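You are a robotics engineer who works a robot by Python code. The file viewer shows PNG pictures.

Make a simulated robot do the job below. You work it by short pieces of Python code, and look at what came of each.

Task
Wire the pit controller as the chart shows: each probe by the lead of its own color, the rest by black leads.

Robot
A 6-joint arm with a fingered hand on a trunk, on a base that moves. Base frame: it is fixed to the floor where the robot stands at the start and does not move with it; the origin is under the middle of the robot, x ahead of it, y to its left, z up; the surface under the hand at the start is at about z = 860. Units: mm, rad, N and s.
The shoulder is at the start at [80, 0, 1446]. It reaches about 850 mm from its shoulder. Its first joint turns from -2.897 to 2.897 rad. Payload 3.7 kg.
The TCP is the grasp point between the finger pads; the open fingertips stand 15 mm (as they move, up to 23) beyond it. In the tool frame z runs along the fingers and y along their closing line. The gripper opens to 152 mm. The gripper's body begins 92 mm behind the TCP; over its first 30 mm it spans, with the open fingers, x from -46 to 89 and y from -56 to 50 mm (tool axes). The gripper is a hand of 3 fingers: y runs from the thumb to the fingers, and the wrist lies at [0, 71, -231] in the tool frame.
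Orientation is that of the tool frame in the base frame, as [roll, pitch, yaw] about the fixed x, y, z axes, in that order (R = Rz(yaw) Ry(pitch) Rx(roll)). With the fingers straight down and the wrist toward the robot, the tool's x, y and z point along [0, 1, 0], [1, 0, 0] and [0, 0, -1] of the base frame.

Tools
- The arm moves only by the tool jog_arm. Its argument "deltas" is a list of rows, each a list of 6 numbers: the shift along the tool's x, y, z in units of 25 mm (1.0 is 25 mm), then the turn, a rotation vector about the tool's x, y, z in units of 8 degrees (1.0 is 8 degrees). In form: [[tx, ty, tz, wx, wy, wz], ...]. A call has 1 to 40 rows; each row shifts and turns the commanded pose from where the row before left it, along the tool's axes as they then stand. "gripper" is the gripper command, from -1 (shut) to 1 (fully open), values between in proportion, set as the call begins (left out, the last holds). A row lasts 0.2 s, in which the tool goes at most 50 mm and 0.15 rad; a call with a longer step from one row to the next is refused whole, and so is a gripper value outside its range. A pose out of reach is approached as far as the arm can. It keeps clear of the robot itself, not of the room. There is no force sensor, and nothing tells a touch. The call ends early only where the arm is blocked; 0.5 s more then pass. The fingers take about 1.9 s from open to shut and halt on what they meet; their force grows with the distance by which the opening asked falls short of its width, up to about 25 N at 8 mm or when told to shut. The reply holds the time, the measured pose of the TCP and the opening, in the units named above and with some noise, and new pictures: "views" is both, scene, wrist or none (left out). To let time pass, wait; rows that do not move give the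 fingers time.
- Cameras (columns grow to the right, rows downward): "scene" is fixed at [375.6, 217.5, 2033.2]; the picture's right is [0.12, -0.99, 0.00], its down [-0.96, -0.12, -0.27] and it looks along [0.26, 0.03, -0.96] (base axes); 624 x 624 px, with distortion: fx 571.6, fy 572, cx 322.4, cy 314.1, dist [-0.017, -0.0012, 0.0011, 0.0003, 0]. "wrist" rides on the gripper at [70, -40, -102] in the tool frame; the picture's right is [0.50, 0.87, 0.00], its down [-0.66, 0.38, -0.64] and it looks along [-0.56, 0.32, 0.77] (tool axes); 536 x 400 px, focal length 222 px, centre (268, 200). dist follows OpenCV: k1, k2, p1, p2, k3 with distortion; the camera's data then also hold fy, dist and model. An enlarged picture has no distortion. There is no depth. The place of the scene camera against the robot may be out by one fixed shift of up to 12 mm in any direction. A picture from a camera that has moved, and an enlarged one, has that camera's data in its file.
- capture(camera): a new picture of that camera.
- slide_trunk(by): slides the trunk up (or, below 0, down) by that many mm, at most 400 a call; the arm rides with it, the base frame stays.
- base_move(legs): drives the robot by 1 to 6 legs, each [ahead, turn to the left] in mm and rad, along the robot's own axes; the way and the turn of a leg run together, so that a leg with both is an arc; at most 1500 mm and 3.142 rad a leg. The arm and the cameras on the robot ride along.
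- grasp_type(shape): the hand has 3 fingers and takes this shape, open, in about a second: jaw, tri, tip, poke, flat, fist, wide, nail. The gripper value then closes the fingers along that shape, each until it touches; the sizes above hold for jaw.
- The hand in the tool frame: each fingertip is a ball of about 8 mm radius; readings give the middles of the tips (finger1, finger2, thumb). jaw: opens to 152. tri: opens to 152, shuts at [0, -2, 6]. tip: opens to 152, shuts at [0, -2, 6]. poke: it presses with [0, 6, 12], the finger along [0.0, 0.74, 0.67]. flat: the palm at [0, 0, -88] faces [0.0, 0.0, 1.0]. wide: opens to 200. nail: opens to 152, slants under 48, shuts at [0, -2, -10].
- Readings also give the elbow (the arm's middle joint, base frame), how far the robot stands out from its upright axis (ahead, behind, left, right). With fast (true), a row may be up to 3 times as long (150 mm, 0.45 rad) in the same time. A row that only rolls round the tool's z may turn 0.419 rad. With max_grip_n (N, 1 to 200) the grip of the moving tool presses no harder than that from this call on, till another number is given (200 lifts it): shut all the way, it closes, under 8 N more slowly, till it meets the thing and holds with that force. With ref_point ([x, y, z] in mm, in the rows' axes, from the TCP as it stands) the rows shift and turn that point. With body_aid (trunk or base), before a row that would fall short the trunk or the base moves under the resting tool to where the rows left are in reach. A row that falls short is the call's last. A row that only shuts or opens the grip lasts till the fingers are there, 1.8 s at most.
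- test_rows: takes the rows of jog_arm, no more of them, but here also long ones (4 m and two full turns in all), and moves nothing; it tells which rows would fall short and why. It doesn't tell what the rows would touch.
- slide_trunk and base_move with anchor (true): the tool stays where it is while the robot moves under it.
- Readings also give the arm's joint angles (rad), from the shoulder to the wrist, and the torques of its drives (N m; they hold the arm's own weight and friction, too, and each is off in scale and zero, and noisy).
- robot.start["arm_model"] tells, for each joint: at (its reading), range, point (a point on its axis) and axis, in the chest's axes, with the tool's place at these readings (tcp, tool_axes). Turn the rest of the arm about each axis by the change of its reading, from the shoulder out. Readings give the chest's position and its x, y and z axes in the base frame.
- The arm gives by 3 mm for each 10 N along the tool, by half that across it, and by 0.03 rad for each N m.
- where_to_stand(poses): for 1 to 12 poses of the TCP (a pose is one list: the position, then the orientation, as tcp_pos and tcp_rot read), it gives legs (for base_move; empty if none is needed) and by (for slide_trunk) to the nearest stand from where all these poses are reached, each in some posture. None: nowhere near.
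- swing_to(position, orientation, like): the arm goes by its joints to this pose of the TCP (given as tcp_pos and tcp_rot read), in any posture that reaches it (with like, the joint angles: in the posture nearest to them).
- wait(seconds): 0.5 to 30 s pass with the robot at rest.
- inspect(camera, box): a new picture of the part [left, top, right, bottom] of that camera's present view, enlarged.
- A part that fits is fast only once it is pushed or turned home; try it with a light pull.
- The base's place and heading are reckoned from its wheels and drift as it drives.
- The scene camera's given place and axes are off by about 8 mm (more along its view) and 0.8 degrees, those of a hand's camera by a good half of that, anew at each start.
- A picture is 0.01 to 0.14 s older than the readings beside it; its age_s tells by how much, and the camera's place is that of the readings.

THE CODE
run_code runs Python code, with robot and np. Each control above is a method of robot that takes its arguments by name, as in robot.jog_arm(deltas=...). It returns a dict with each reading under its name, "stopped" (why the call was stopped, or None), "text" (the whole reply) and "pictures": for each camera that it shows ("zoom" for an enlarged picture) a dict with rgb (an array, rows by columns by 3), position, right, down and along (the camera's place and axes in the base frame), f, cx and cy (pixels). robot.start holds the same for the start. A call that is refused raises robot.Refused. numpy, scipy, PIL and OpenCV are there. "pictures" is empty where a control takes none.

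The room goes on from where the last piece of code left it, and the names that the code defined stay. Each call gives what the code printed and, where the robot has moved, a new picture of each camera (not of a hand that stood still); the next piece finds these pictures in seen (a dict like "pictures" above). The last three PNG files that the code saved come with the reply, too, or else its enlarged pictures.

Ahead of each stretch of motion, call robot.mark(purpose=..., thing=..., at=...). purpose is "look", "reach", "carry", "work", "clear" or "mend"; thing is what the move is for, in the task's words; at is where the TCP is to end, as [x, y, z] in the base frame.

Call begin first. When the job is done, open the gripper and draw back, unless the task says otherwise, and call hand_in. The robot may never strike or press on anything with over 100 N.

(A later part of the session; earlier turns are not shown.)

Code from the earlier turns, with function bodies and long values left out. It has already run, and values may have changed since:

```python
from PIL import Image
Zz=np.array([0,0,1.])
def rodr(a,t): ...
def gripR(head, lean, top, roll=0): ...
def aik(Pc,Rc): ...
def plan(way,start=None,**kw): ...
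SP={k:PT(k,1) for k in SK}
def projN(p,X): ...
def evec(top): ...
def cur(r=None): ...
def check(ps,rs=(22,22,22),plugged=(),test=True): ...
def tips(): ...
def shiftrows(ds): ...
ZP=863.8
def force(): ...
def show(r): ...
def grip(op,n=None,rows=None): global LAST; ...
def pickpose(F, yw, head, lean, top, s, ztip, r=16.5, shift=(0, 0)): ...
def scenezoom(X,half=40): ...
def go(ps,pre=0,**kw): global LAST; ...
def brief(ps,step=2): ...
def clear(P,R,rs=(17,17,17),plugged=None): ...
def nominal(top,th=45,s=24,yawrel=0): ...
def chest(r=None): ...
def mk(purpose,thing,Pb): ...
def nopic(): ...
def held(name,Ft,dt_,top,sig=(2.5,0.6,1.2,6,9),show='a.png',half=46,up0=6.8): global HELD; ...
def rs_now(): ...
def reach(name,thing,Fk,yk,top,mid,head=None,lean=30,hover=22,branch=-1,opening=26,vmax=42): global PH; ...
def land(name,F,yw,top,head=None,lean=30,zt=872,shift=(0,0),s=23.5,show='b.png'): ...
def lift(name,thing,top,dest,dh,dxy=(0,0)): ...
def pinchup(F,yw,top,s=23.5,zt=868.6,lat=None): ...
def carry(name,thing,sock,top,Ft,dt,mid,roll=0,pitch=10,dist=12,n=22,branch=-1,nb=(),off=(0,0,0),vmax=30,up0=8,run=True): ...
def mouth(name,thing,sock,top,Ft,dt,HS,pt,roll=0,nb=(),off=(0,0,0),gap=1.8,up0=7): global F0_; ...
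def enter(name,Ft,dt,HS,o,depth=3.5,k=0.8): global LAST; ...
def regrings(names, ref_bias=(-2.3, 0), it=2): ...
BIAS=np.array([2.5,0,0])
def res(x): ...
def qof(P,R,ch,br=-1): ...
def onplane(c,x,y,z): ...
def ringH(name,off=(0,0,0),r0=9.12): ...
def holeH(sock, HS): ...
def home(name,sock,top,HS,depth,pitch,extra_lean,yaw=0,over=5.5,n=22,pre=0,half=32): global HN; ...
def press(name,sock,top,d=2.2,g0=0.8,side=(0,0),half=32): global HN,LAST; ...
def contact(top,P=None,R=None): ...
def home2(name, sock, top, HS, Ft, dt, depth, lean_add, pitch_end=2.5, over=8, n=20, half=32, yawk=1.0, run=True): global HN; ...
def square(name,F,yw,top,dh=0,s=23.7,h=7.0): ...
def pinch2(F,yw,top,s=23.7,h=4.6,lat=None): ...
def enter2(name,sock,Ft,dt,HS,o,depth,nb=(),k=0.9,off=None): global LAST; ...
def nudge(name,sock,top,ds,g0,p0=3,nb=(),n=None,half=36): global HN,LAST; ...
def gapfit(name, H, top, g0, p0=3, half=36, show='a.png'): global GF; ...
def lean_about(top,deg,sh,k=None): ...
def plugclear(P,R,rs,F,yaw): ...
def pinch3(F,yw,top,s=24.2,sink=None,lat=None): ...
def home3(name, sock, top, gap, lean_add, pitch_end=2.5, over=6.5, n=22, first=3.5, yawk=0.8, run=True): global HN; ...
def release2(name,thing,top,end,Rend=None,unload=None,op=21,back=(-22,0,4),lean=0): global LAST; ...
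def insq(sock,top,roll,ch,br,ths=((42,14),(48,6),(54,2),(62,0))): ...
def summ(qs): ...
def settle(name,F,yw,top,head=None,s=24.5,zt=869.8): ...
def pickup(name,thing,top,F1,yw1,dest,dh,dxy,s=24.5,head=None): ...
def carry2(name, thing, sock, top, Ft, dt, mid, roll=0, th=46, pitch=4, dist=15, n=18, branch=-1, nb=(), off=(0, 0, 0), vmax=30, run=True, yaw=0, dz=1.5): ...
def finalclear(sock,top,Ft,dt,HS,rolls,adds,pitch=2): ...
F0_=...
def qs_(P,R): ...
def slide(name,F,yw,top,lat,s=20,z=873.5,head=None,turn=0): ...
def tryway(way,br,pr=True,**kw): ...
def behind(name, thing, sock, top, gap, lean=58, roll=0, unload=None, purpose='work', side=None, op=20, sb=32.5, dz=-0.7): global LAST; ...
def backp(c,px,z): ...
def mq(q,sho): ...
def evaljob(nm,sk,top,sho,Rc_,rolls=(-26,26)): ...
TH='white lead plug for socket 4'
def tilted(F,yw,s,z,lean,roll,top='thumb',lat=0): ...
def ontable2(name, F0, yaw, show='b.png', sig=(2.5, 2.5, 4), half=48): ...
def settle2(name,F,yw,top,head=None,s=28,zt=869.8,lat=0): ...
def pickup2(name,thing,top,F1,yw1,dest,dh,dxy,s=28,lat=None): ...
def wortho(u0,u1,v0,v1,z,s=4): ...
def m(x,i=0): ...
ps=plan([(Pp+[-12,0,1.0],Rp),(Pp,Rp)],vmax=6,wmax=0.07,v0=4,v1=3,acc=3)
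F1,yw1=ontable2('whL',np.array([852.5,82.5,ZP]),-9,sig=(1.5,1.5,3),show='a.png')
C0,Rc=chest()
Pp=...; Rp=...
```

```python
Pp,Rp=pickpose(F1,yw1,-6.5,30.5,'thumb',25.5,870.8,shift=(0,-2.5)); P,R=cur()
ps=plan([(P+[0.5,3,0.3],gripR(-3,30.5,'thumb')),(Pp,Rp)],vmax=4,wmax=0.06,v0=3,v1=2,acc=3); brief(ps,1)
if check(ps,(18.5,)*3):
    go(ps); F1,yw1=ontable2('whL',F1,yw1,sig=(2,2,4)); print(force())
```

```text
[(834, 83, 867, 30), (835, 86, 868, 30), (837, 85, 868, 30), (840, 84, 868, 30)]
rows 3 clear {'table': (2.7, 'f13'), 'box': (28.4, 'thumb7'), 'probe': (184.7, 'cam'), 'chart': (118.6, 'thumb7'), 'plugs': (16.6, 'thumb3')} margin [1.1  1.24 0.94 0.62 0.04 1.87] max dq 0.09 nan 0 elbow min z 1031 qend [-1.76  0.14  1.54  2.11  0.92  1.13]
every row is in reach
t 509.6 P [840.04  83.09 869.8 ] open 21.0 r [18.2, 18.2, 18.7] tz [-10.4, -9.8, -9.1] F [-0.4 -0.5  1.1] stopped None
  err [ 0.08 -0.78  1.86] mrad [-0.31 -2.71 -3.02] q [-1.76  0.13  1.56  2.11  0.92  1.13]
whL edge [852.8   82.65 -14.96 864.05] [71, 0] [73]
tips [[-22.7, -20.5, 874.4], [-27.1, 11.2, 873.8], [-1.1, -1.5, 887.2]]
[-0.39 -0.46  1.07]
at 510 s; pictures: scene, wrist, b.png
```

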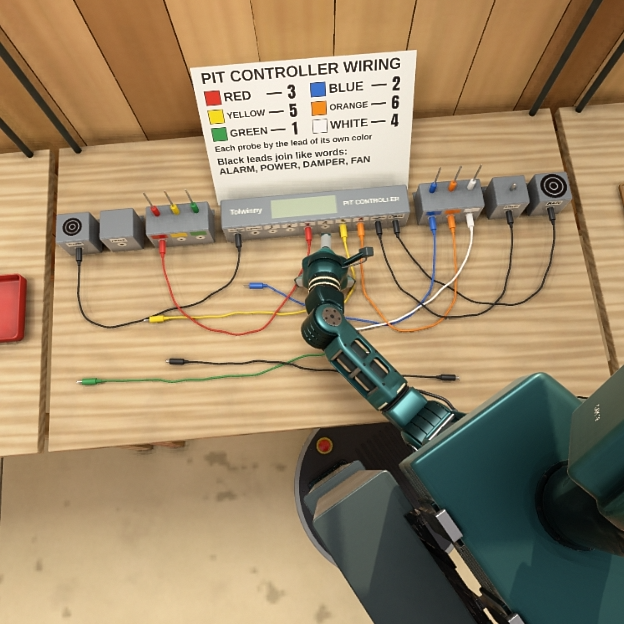

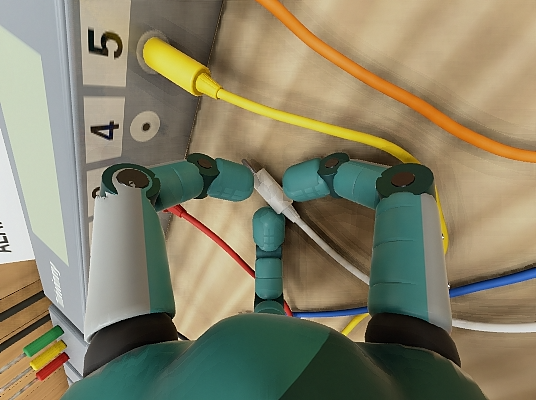

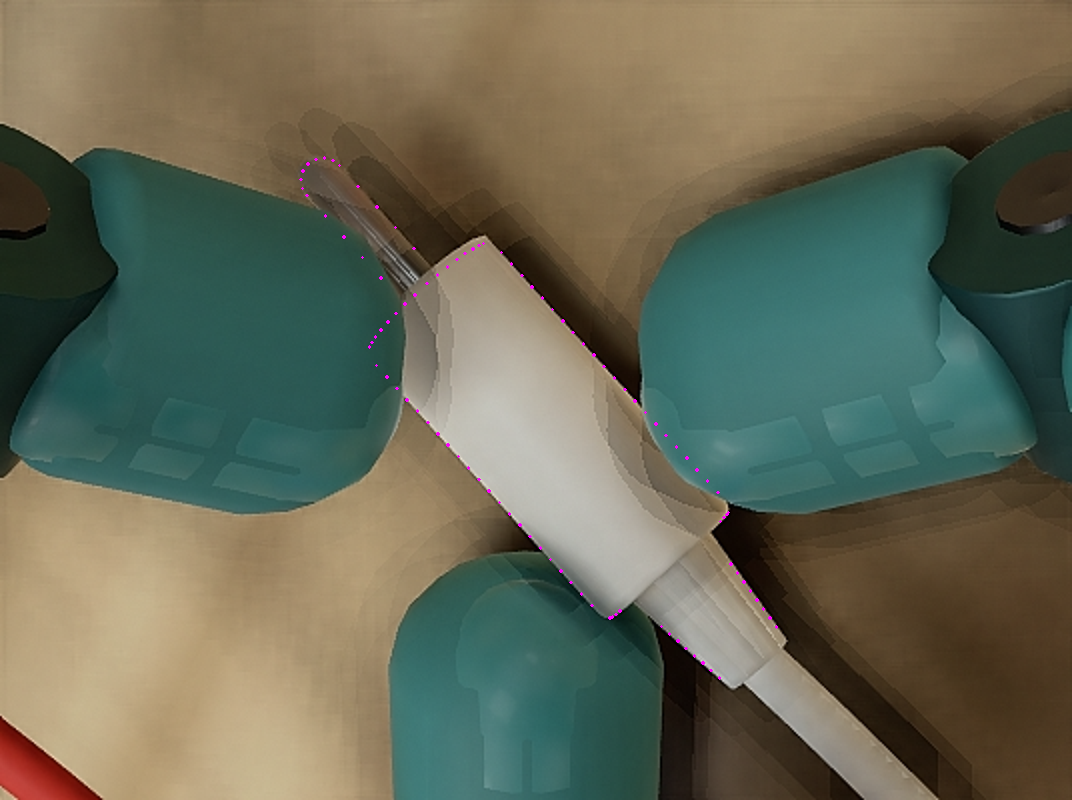

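```python
LAST=robot.jog_arm(deltas=shiftrows([[-1.5,0.2,-1.5],[-0.8,0,-1.3]])); show(LAST); print(tips()[:,2])
f=force()[2]; sink=2.4 if f<2.5 else 0.8
grip(0,5,shiftrows([[0,0,-sink*0.7],[0,0,-sink*0.3],[0,0,0],[0,0,0]])); print(tips()[:,2],rs_now())
F1,yw1=ontable2('whL',F1,-10,sig=(2,2,4))
```

```text
t 510.4 P [837.56  83.28 866.59] open 21.0 r [18.2, 18.2, 18.7] tz [-10.4, -9.8, -9.1] F [ 2.3 -0.7  1.4] stopped None
[871.14 870.62 883.94]
t 511.5 P [835.76  83.58 864.71] open 13.2 r [14.2, 14.3, 12.9] tz [-10.4, -10.2, -12.0] F [0.5 0.7 5.4] stopped None
[869.98 869.85 881.6 ] (14.16550992617015, 14.252112466548596, 12.9)
whL edge [851.56  80.86 -11.39 863.64] [53, 0] [58]
tips [[-26.5, -13.6, 870.0], [-28.4, 10.8, 869.9], [-11.0, -0.1, 881.6]]
at 512 s; pictures: scene, wrist, b.png
```

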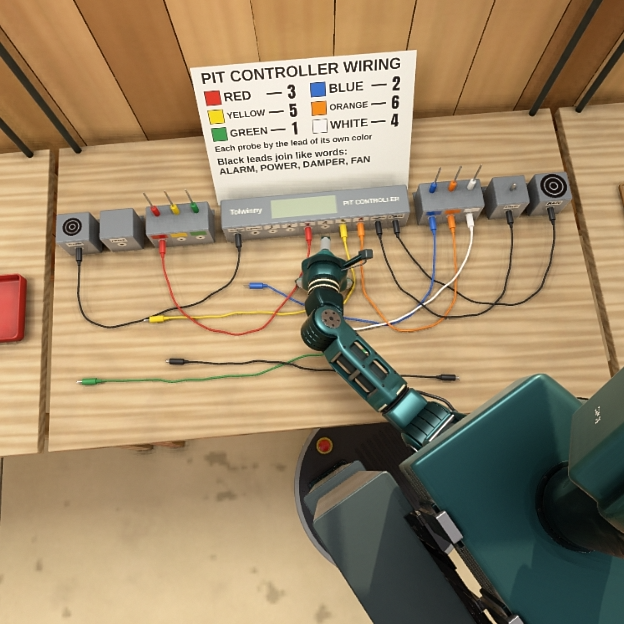

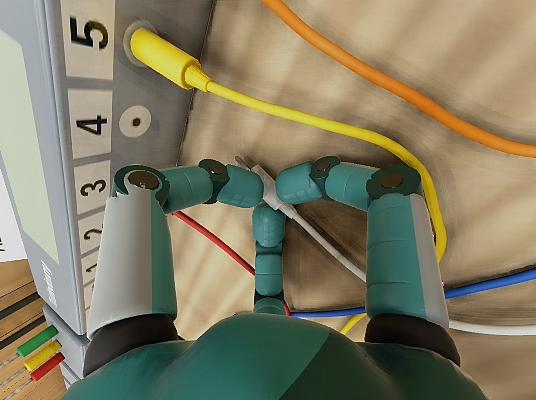

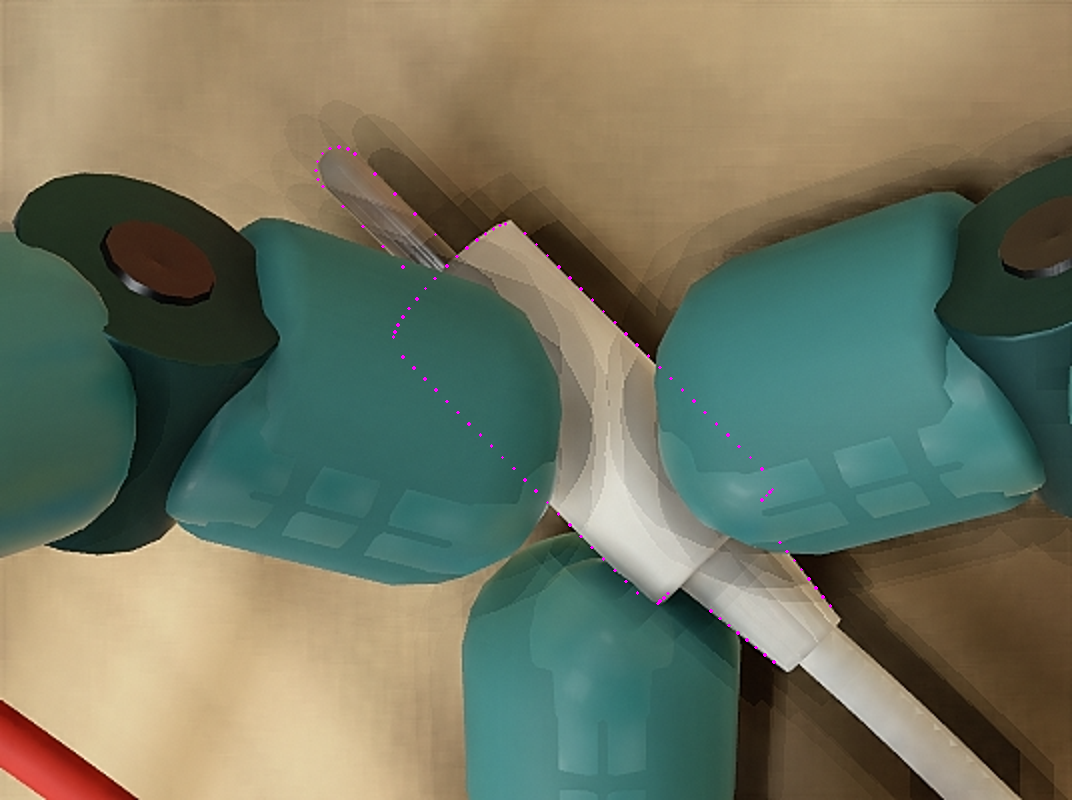

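```python
P,R=cur(); mk('carry',TH,SP['c4']-[40,0,0]); ax=R@np.cross([0,0,1.],evec('thumb'))
ps=plan([(P+[0,0,11],rodr(Zz,0.03)@R)],vmax=6,v0=5,v1=3,acc=4); go(ps)
P,R=cur(); ps=plan([(P+[3,-2,7],rodr(Zz,0.06)@rodr(ax,0.08)@R)],vmax=1.6,wmax=0.03,v0=1.6,v1=1.6,acc=1); print(len(ps)); go(ps,max_grip_n=18)
Ft,dt=held('whL',*nominal('thumb',38,28,-3),'thumb',up0=6,sig=(2.5,0.6,1.3,6,10))
```

```text
t 512.4 P [836.04  83.81 874.03] open 12.1 r [14.2, 14.3, 11.9] tz [-10.4, -10.2, -12.1] F [-0.5  0.7 -0.7] stopped None
  err [ 0.28  0.23 -1.68] mrad [-5.22  1.01 -3.37] q [-1.76  0.12  1.59  2.14  0.91  1.08]
6
t 513.9 P [839.35  81.92 881.72] open 4.5 r [12.4, 12.9, 3.0] tz [-8.7, -9.2, -15.8] F [ 0.2  0.2 -0.1] stopped None
  err [0.31 0.1  0.59] mrad [-5.28  4.54  6.61] q [-1.75  0.07  1.62  2.08  0.81  1.1 ]
whL coarse [ 1.41  0.05 -0.41  1.39  9.94] 64 edge [ 1.65  0.09 -0.5   2.46  8.68] inl 52 [52] | s 27.2 yaw -1.8 pitch 5.6 th_rel 29.3 yaw_rel -0.5
at 514 s; pictures: scene, wrist, a.png
```

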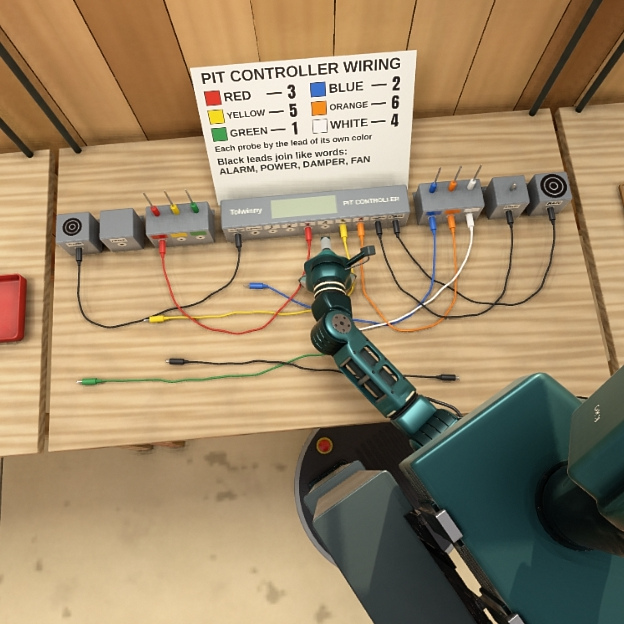

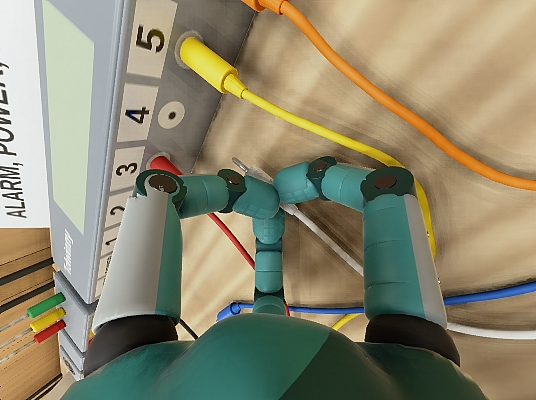

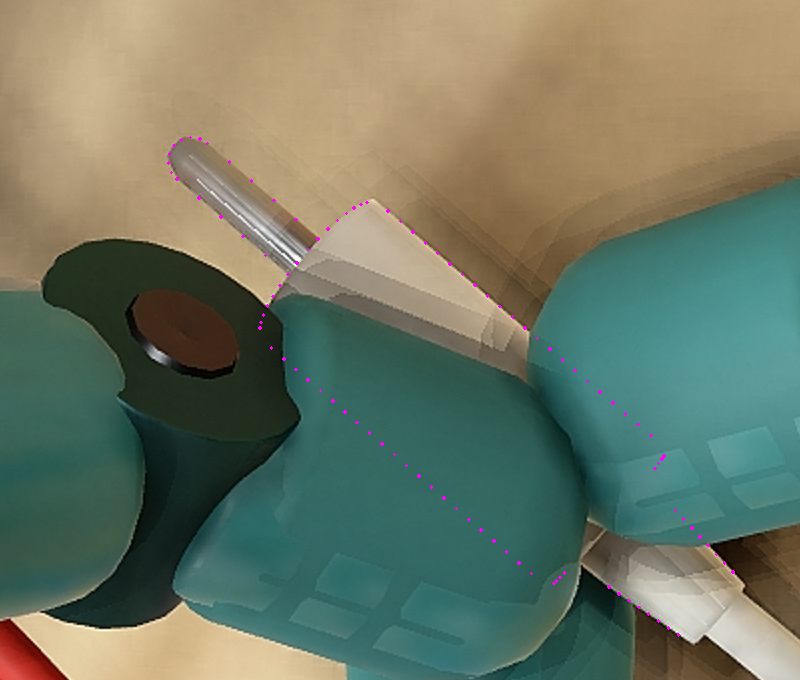

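```python
r=carry2('whL',TH,'c4','thumb',Ft,dt,[],roll=25,th=31,pitch=2,dist=14,branch=1,nb=(),off=(-1.5,3.3,1.2),dz=1.2,run=False)
Hs=SP['c4']+[-1.5,3.3,1.2]; C0,Rc=chest(); finalclear('c4','thumb',Ft,dt,Hs,(22,27),(0,8,14,19),pitch=1.5)
```

```text
pre [867.19  74.82 896.96] 40.7
[(839, 82, 882, 35), (840, 82, 892, 35), (848, 78, 901, 41)]
rows 8 clear {'table': (16.0, 'f23'), 'box': (12.2, 'thumb6'), 'probe': (129.7, 'cam'), 'chart': (98.0, 'thumb7'), 'plugs': (16.1, 'f11')} margin [1.11 1.14 0.79 0.28 0.15 1.91] max dq 0.11 nan 0 elbow min z 1026 qend [-1.48  0.04  1.7   2.58  0.51  1.03]
every row is in reach
22 0 lean 37.5 top -10.3 table (23.2, 'f13') plugs (-3.9, 'f13') q [2.68 0.55 0.88]
22 8 lean 44.0 top -3.7 table (20.5, 'f13') plugs (-1.1, 'f13') q [2.24 0.45 1.3 ]
22 14 lean 49.2 top 1.0 table (18.5, 'f13') plugs (1.0, 'f13') q [1.83 0.45 1.71]
22 19 lean 53.5 top 4.6 table (14.8, 'f17') plugs (1.1, 'f23') q [1.51 0.5  2.02]
27 0 lean 40.4 top -10.6 table (20.6, 'f13') plugs (-2.6, 'f14') q [2.77 0.49 0.88]
27 8 lean 46.4 top -4.1 table (18.0, 'f13') plugs (0.8, 'f14') q [2.27 0.4  1.36]
27 14 lean 51.2 top 0.9 table (14.3, 'f17') plugs (3.4, 'f14') q [1.81 0.41 1.82]
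27 19 lean 55.3 top 4.6 table (10.4, 'f17') plugs (3.3, 'f23') q [1.48 0.48 2.14]
at 514 s; pictures: scene, wrist
```

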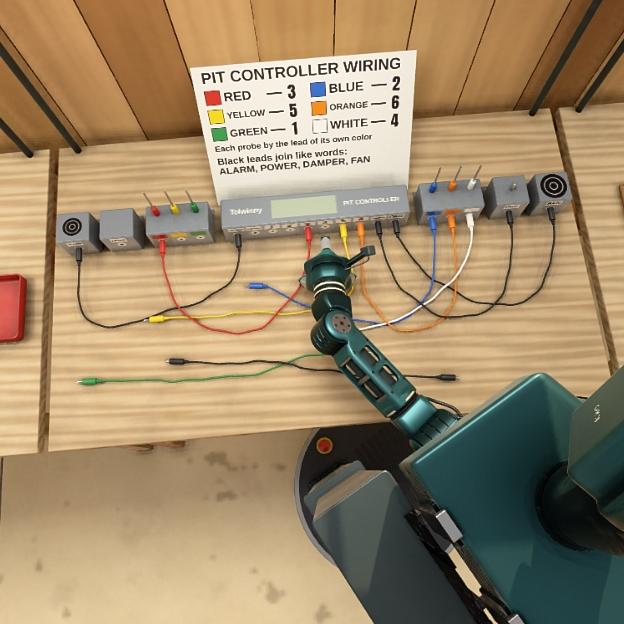

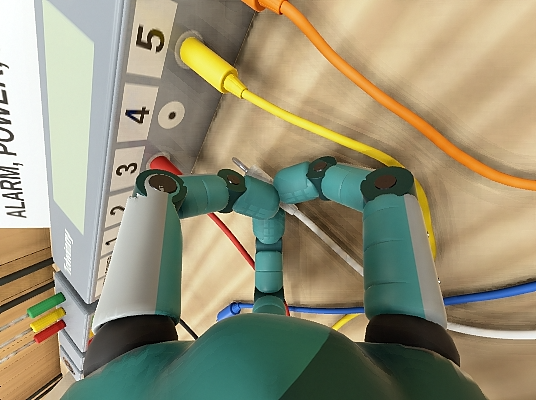

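```python
r=carry2('whL',TH,'c4','thumb',Ft,dt,[],roll=26,th=31,pitch=3,dist=11,branch=1,nb=(),off=(-1.5,3.3,1.2),dz=1.2)
if r is not None: Ft,dt,HS=r
```

```text
pre [870.22  74.81 896.36] 42.1
[(839, 82, 882, 35), (840, 82, 890, 35), (847, 79, 900, 41), (870, 75, 896, 42)]
rows 9 clear {'table': (16.0, 'f23'), 'box': (9.9, 'thumb6'), 'probe': (127.5, 'cam'), 'chart': (95.9, 'thumb7'), 'plugs': (14.0, 'f11')} margin [1.11 1.14 0.8  0.3  0.15 1.9 ] max dq 0.1 nan 0 elbow min z 1026 qend [-1.47  0.04  1.68  2.56  0.47  1.06]
every row is in reach
t 516.4 P [870.71  73.32 896.98] open 0.9 r [12.4, 13.1, 1.6] tz [-8.7, -8.0, -15.8] F [-0.7  0.6  0.7] stopped None
  err [ 0.49 -1.5   0.62] mrad [ 8.22 -3.11 -1.69] q [-1.46  0.03  1.68  2.57  0.46  1.06]
whL coarse [ 0.23 -0.05 -1.15 -0.4   1.64] 62 edge [ 0.29 -0.08 -1.1  -0.65  1.99] inl 49 [50] | s 27.0 yaw -2.8 pitch 5.9 th_rel 27.3 yaw_rel -1.2
r [12.4 13.1  1.4]
rings [('c4', 120)] off [-1.71  3.64  0.93  0.  ] sd [0.33 0.54 0.35 8.  ] radii [9.12]
tip-hole [-9.27 -5.41  0.3 ]
top gap at flush by pitch [(0, 37.4, -11.6), (6, 42.1, -8.0), (12, 47.0, -4.3), (18, 52.2, -0.3)]
at 516 s; pictures: scene, wrist, a.png
```

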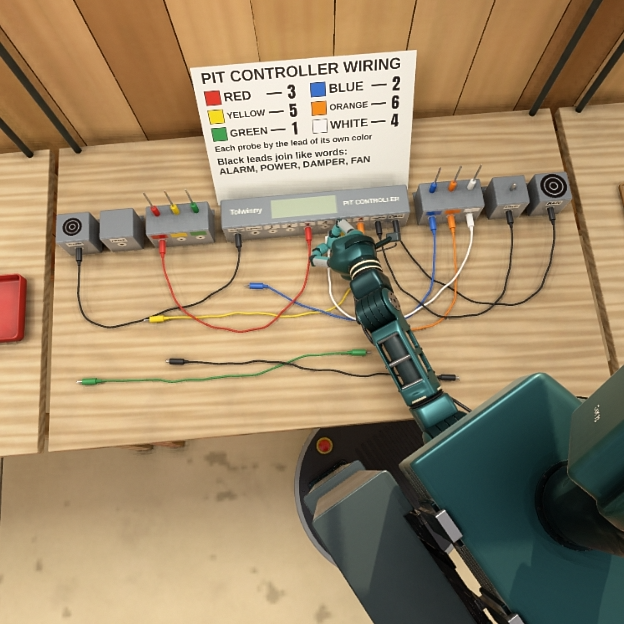

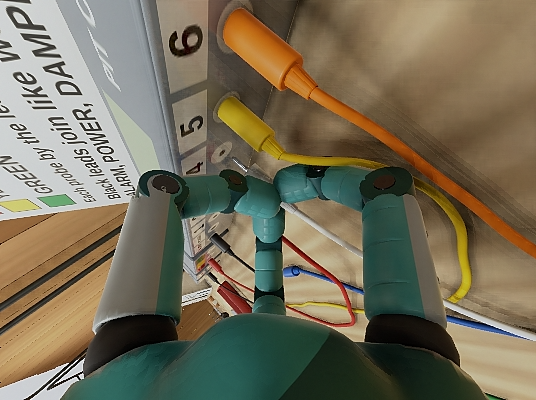

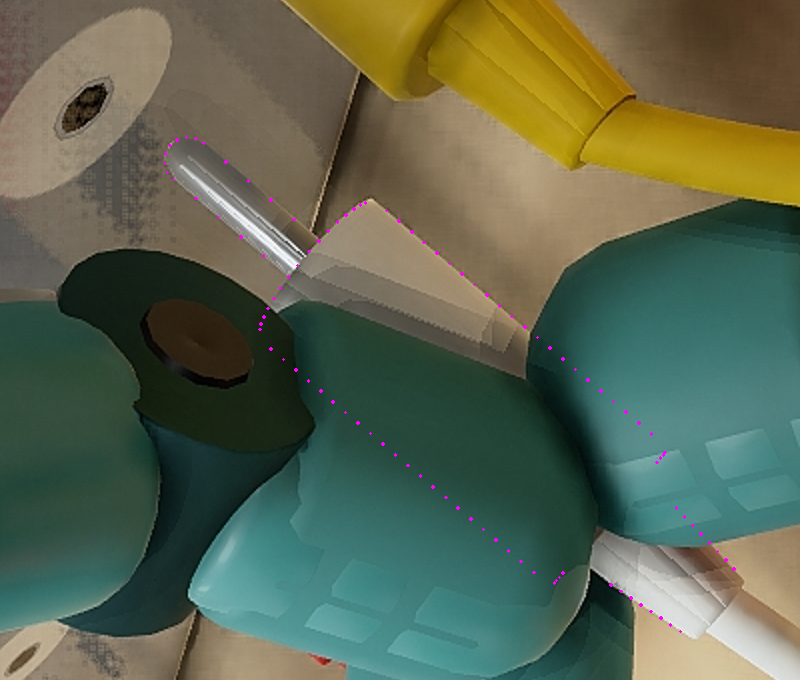

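```python
r=mouth('whL',TH,'c4','thumb',Ft,dt,HS,6.5,roll=26,nb=(),off=HS-SP['c4'],up0=6.6,gap=2.0)
if r is not None: Ft,dt,HS,o=r; print(rs_now())
```

```text
rows 3 clear {'table': (17.8, 'f13'), 'box': (2.6, 'thumb6'), 'probe': (120.0, 'cam'), 'chart': (88.0, 'thumb7'), 'plugs': (8.6, 'f12')} margin [1.4  1.18 0.88 0.19 0.5  1.94] max dq 0.06 nan 0 elbow min z 1028 qend [-1.44  0.06  1.65  2.68  0.41  0.94]
every row is in reach
t 517.4 P [878.32  76.04 895.95] open 0.9 r [12.4, 13.1, 1.6] tz [-8.7, -8.0, -15.8] F [-2.1 -0.2 -0.1] stopped None
  err [ 0.29 -1.16 -0.21] mrad [-2.88 -1.2  -1.1 ] q [-1.44  0.05  1.65  2.67  0.41  0.94]
whL coarse [ 0.08  0.1  -0.1   1.79 -3.47] 60 edge [ 0.1   0.07 -0.42  1.56 -2.7 ] inl 49 [52] | s 27.5 yaw 2.5 pitch 4.8 th_rel 30.0 yaw_rel 0.4
rings [('c4', 112)] off [-2.12  3.27  1.79  0.  ] sd [0.3  0.56 0.36 8.  ] radii [9.12]
tip-hole [-1.08  1.29 -2.73] across the view -1.61 top gap now 5.8
(12.439676901250381, 13.126279441628826, 1.4)
at 517 s; pictures: scene, wrist, a.png
```

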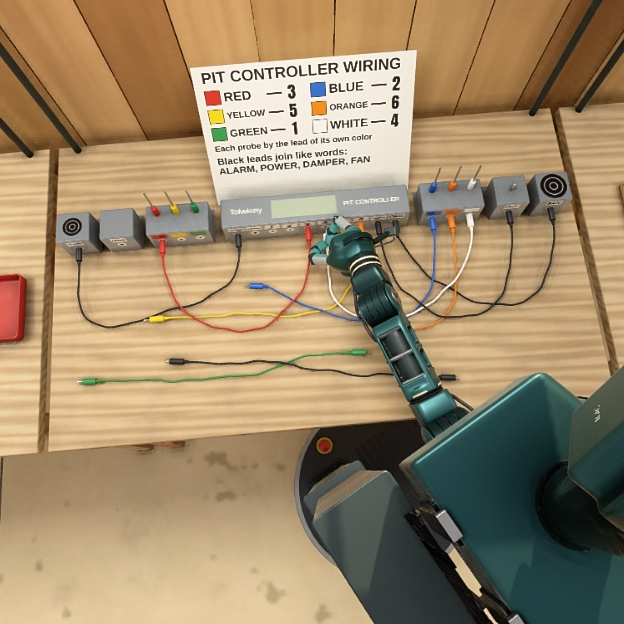

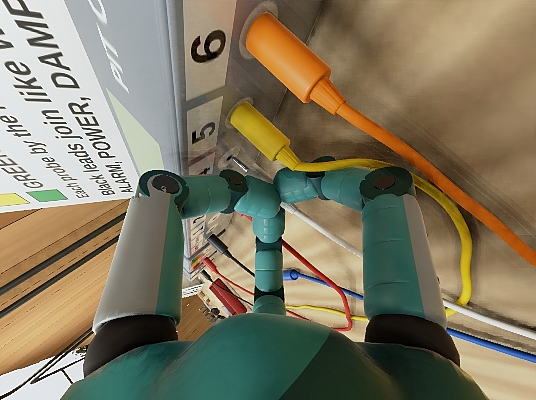

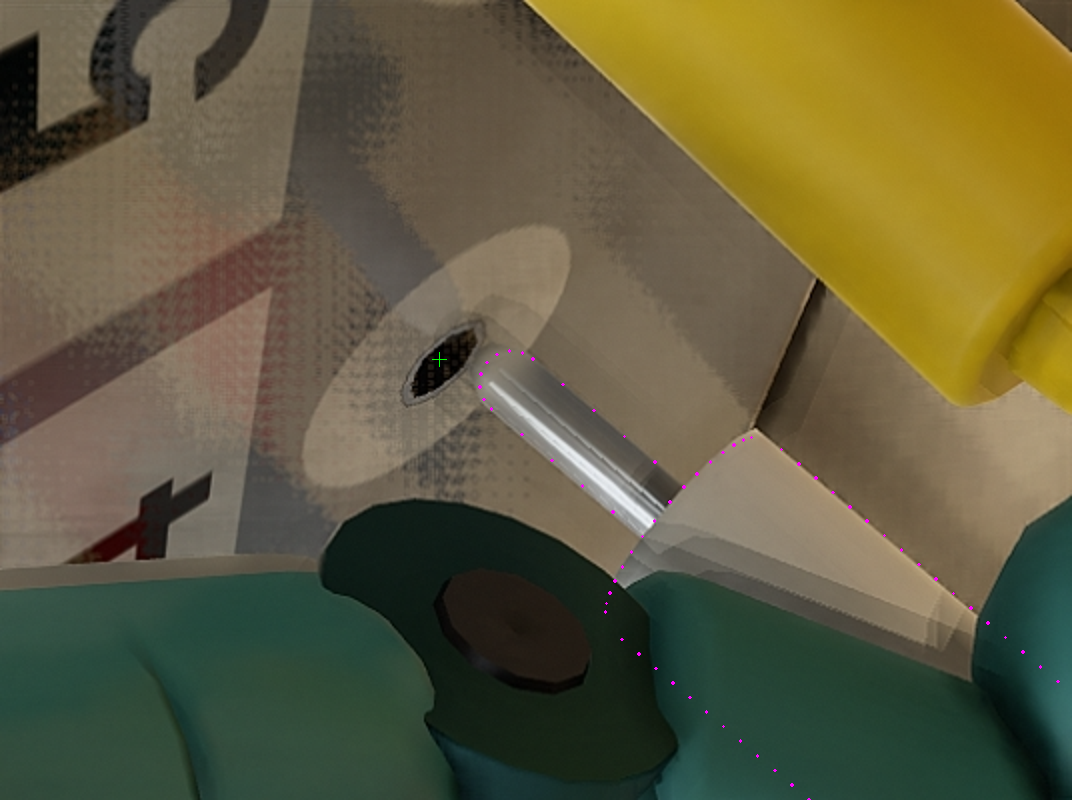

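```python
cs=scenezoom(SP['c4']+[-8,0,0],14); im=Image.fromarray(cs['rgb']).resize((936,936),Image.BICUBIC); im.save('a.png'); print(cs['rgb'].shape, projN(cs,SP['c4'])*936/cs['rgb'].shape[0], (projN(cs,SP['c4']+[0,1,0])-projN(cs,SP['c4']))*936/cs['rgb'].shape[0], (projN(cs,SP['c4']+[1,0,0])-projN(cs,SP['c4']))*936/cs['rgb'].shape[0], (projN(cs,SP['c4']+[0,0,1])-projN(cs,SP['c4']))*936/cs['rgb'].shape[0])
w=HS-HELD['cams'][0]['position']; print(w/np.linalg.norm(w))
```

```text
(624, 624, 3) [473.44 369.31] [-10.75   0.91] [-0.97 -9.93] [ 0.01 -4.45]
[ 0.35  0.81 -0.47]
at 517 s; pictures: a.png
```

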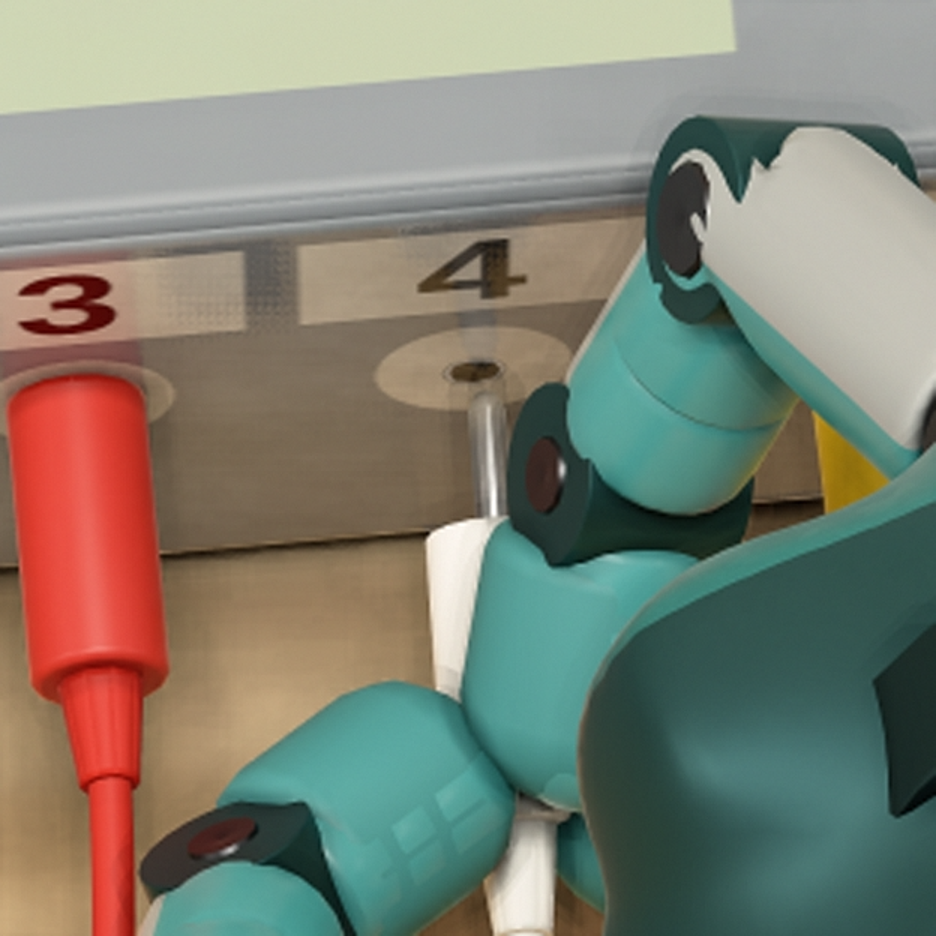

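```python
o=np.array([-2.0,-0.85,-1.5]); HS,o2=enter2('whL','c4',Ft,dt,HS,o,2.8,nb=(),k=1.0); HN=HS
x=gapfit('whL',HN,'thumb',11.5,6,show='b.png')
cs=scenezoom(SP['c4']+[-8,0,0],14); Image.fromarray(cs['rgb']).resize((936,936),Image.BICUBIC).save('c.png')
```

```text
rings [('c4', 104)] off [-1.32  3.94  1.21  0.  ] sd [0.31 0.59 0.39 8.  ] radii [9.12]
dF [-1.23 -0.78  0.51] tip-hole [ 1.78  2.82 -1.66] r [12.4 13.1  1.4]
whL gap 12.1 yaw -2.5 pitch 8.1 39 [42] tips [[-26.0, -14.3, 2.0], [-27.8, 5.6, 10.6], [-22.8, -9.3, 15.1]] top gap 3.3 lean 42.5
at 518 s; pictures: scene, wrist, a.png, b.png, c.png
```

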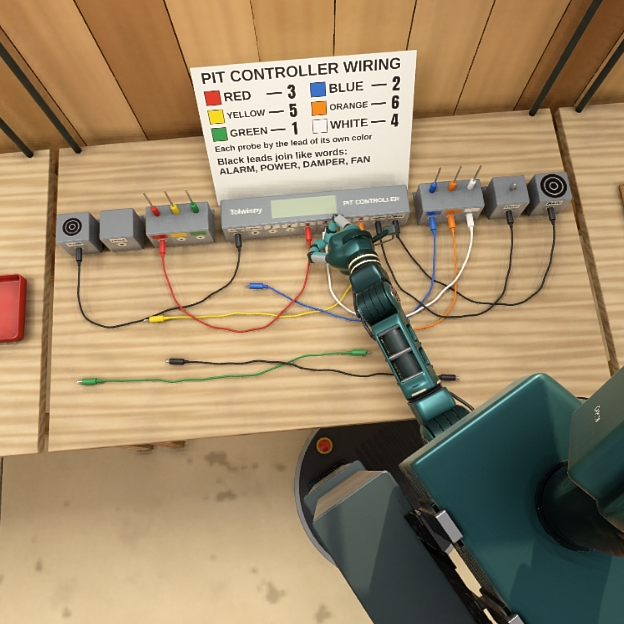

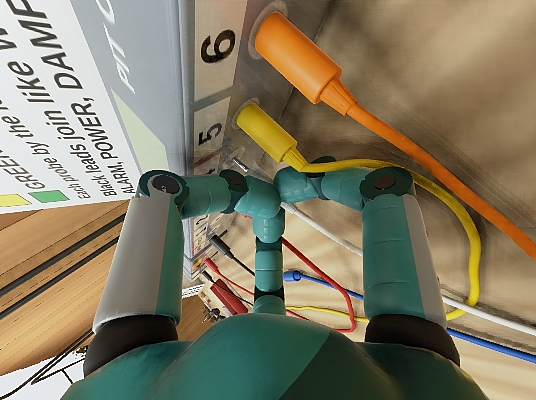

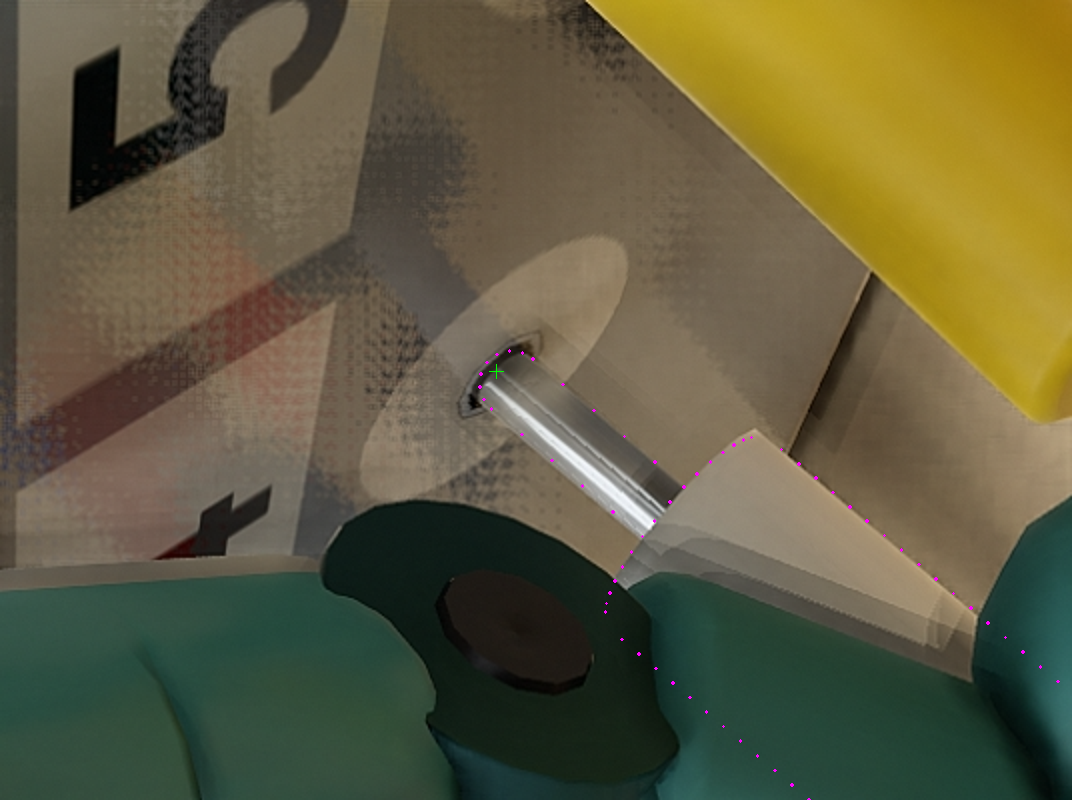

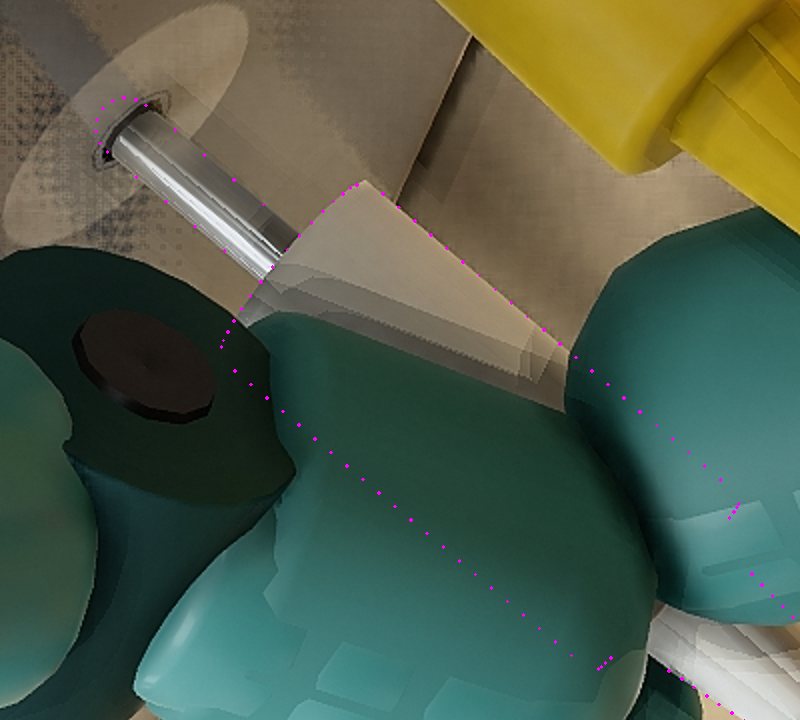

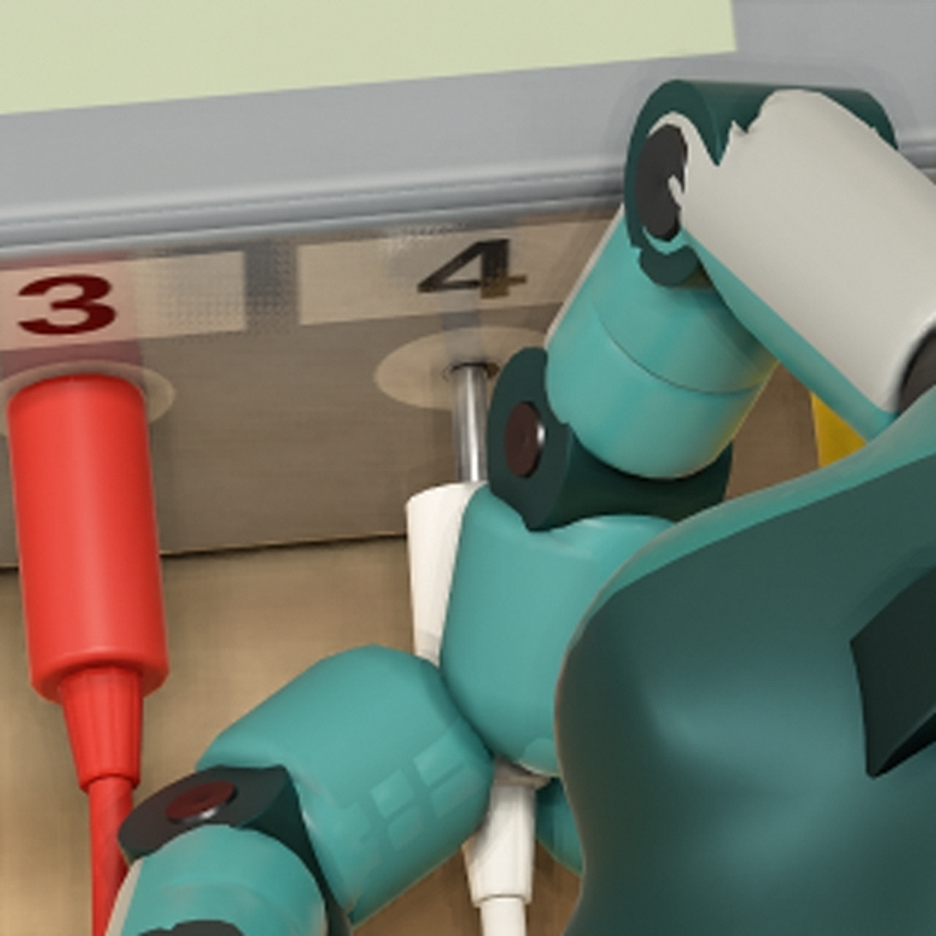

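```python
def step(name,sock,top,deg,sh,pre=None,post=None,g0=6,p0=3,nbs=()):
    global HN
    P,R=cur(); ps=lean_about(top,deg,sh)
    if pre is not None: ps=[(P,R)]+[(p+np.array(pre,float),r) for p,r in ps]
    if post is not None: ps+=[(ps[-1][0]+np.array(post,float),ps[-1][1])]
    if not check(ps,rs_now()): return None
    go(ps); print('dF',force()-F0_); HN=holeH(sock,HN-[1.5,0,0]); x=gapfit(name,HN,top,g0,p0); P,R=cur(); off=HN-SP[sock]+BIAS
    print('tcp-hole',P-HN,'neighbours now',[plugclear(P-off,R,rs_now(),SP[s],0) for s in nbs],'at flush',[plugclear(P-off+[x[0],0,0],R,rs_now(),SP[s],0) for s in nbs]); return x
x=step('whL','c4','thumb',6,[3.0,-1.5,3.6],pre=[2.4,-0.3,0.8],g0=9,p0=4,nbs=('c3','c5'))
```

```text
rows 3 clear {'table': (18.3, 'f13'), 'box': (-1.9, 'thumb6'), 'probe': (116.7, 'cam'), 'chart': (81.8, 'thumb7'), 'plugs': (2.1, 'f13')} margin [1.39 1.2  0.93 0.19 0.55 1.67] max dq 0.22 nan 0 elbow min z 1029 qend [-1.47  0.05  1.6   2.27  0.34  1.33]
every row is in reach
t 519.2 P [885.32  77.18 900.48] open 0.7 r [12.4, 13.1, 2.0] tz [-8.7, -8.0, -15.5] F [-5.4 -0.2 -1.9] stopped None
  err [-1.64  0.79 -0.44] mrad [-4.85  3.1  -1.11] q [-1.47  0.04  1.61  2.27  0.35  1.33]
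dF [-3.22  0.02 -1.85]
ring inl 104 r 9.36 moved [1.29 0.49 0.65]
whL gap 7.9 yaw -1.3 pitch 4.4 42 [45] tips [[-27.2, -14.5, 2.1], [-28.9, 5.7, 10.5], [-25.1, -8.8, 16.1]] top gap 5.2 lean 47.0
tcp-hole [-26.04  -2.15   1.54] neighbours now [(11.2, 'f23'), (2.4, 'f12')] at flush [(7.7, 'f23'), (-0.6, 'f14')]
at 519 s; pictures: scene, wrist, a.png
```

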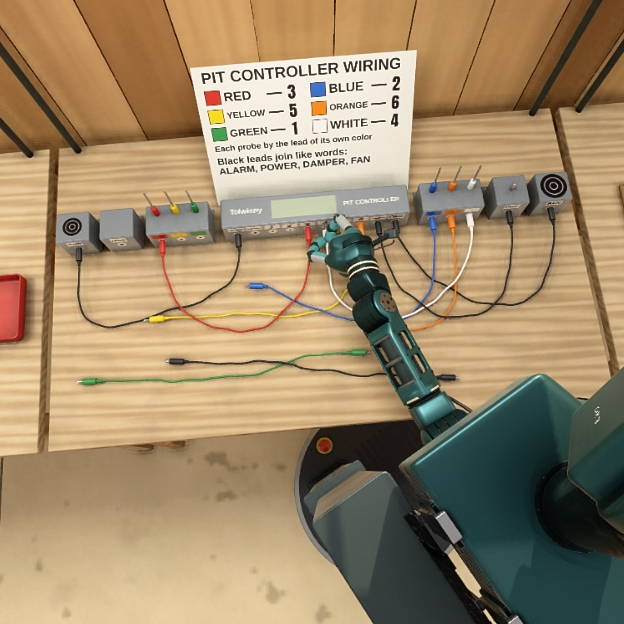

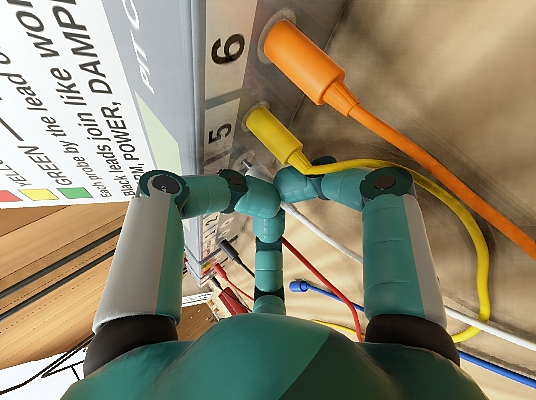

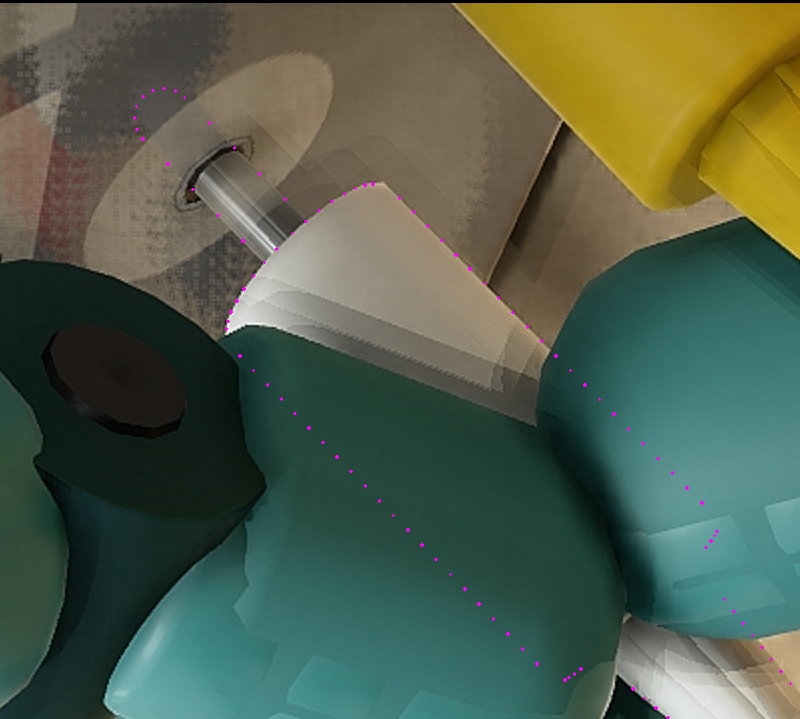

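```python
x=step('whL','c4','thumb',7,[5.0,-0.2,1.7],g0=4,p0=3,nbs=('c3','c5'))
```

```text
rows 2 clear {'table': (17.5, 'f17'), 'box': (2.1, 'thumb5'), 'probe': (124.2, 'cam'), 'chart': (87.0, 'thumb7'), 'plugs': (2.4, 'f14')} margin [1.35 1.19 0.96 0.6  0.59 1.07] max dq 0.3 nan 0 elbow min z 1029 qend [-1.52  0.04  1.53  1.66  0.37  1.93]
every row is in reach
t 520.2 P [887.88  76.07 901.86] open 0.7 r [12.4, 13.1, 1.6] tz [-8.7, -8.0, -15.6] F [-10.3   0.7  -1.3] stopped None
  err [-1.95 -0.84 -0.38] mrad [5.13 2.68 4.7 ] q [-1.51  0.03  1.54  1.67  0.36  1.93]
dF [-8.18  0.9  -1.29]
ring inl 97 r 9.25 moved [ 2.22 -0.32  0.16]
whL gap 5.9 yaw -2.0 pitch 4.7 42 [42] tips [[-27.3, -15.1, 2.2], [-29.2, 5.0, 10.7], [-26.8, -9.5, 16.3]] top gap 8.7 lean 52.8
tcp-hole [-24.19  -2.94   2.76] neighbours now [(9.4, 'f23'), (2.3, 'f12')] at flush [(6.8, 'f23'), (0.8, 'f13')]
at 520 s; pictures: scene, wrist, a.png
```

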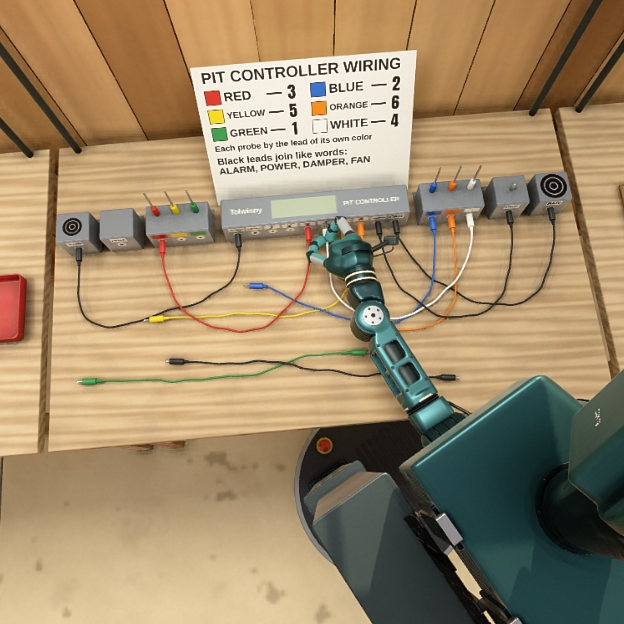

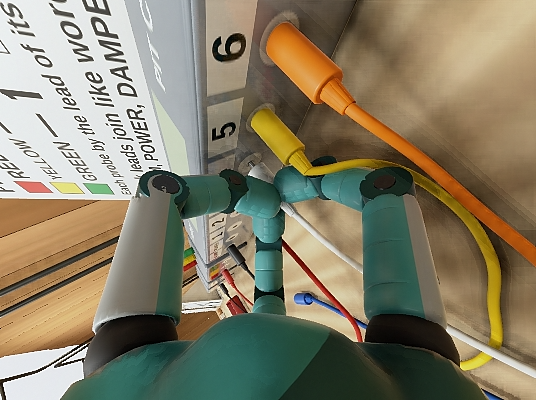

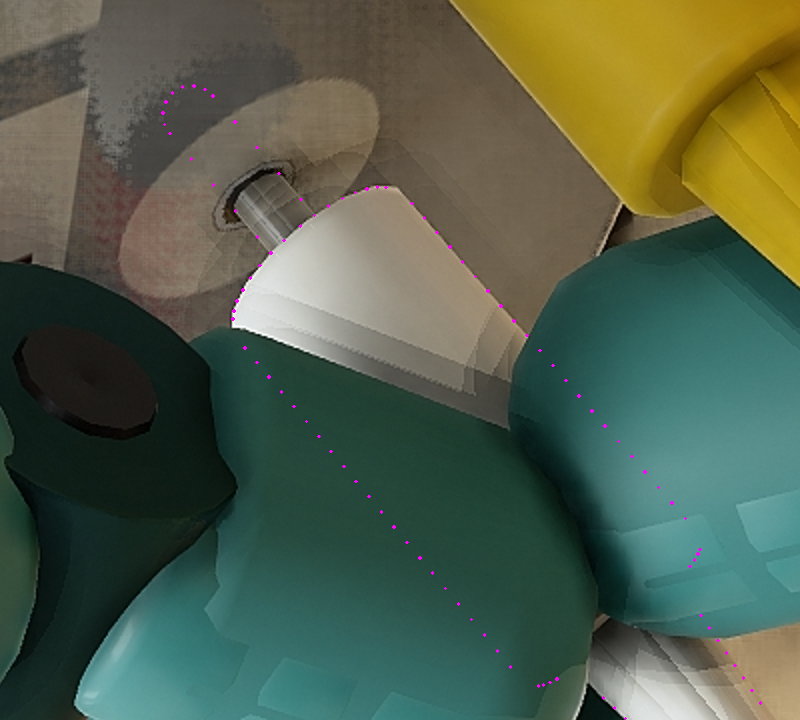

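```python
def step2(name,sock,top,sh,roll=0,deg=0,post=None,g0=3,p0=2,nbs=(),k=2):
    global HN
    P,R=cur(); Cp=contact(top); ax=R@np.cross([0,0,1.],evec(top)); ps=[]
    for t in np.linspace(0,1,k+1):
        M=rodr(np.array([1.,0,0]),np.radians(roll)*t)@rodr(ax,np.radians(deg)*t); ps.append((Cp+M@(P-Cp)+t*np.array(sh,float),M@R))
    if post is not None: ps+=[(ps[-1][0]+np.array(post,float),ps[-1][1])]
    if not check(ps,rs_now()): return None
    go(ps); print('dF',force()-F0_); HN=holeH(sock,HN-[1.5,0,0]); x=gapfit(name,HN,top,g0,p0); P,R=cur(); off=HN-SP[sock]+BIAS
    print('tcp-hole',P-HN,'neighbours now',[plugclear(P-off,R,rs_now(),SP[s],0) for s in nbs],'at flush',[plugclear(P-off+[x[0],0,0],R,rs_now(),SP[s],0) for s in nbs]); return x
x=step2('whL','c4','thumb',[1.5,-0.8,2.4],roll=4,post=[3,0,0.2],nbs=('c3','c5'))
```

```text
rows 3 clear {'table': (15.6, 'f17'), 'box': (1.2, 'thumb4'), 'probe': (124.5, 'cam'), 'chart': (87.5, 'thumb7'), 'plugs': (0.4, 'f14')} margin [1.35 1.18 1.03 1.19 0.6  0.97] max dq 0.05 nan 0 elbow min z 1029 qend [-1.48  0.04  1.52  1.63  0.33  2.03]
every row is in reach
t 520.9 P [889.9   76.33 903.72] open 0.8 r [12.4, 13.1, 1.6] tz [-8.7, -8.0, -15.6] F [-15.5  -0.1  -1.8] stopped None
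  err [-2.48  1.31 -0.61] mrad [-4.42 -2.29 -4.03] q [-1.49  0.03  1.52  1.61  0.34  2.05]
dF [-13.3    0.04  -1.73]
ring inl 92 r 9.29 moved [1.22 0.31 0.32]
whL gap 3.8 yaw -3.2 pitch 2.1 40 [42] tips [[-26.9, -15.6, 1.3], [-29.5, 3.9, 11.0], [-27.1, -11.0, 15.8]] top gap 6.6 lean 54.6
tcp-hole [-21.89  -2.99   4.29] neighbours now [(10.6, 'f23'), (2.4, 'f13')] at flush [(9.4, 'f23'), (1.6, 'f13')]
at 521 s; pictures: scene, wrist, a.png
```

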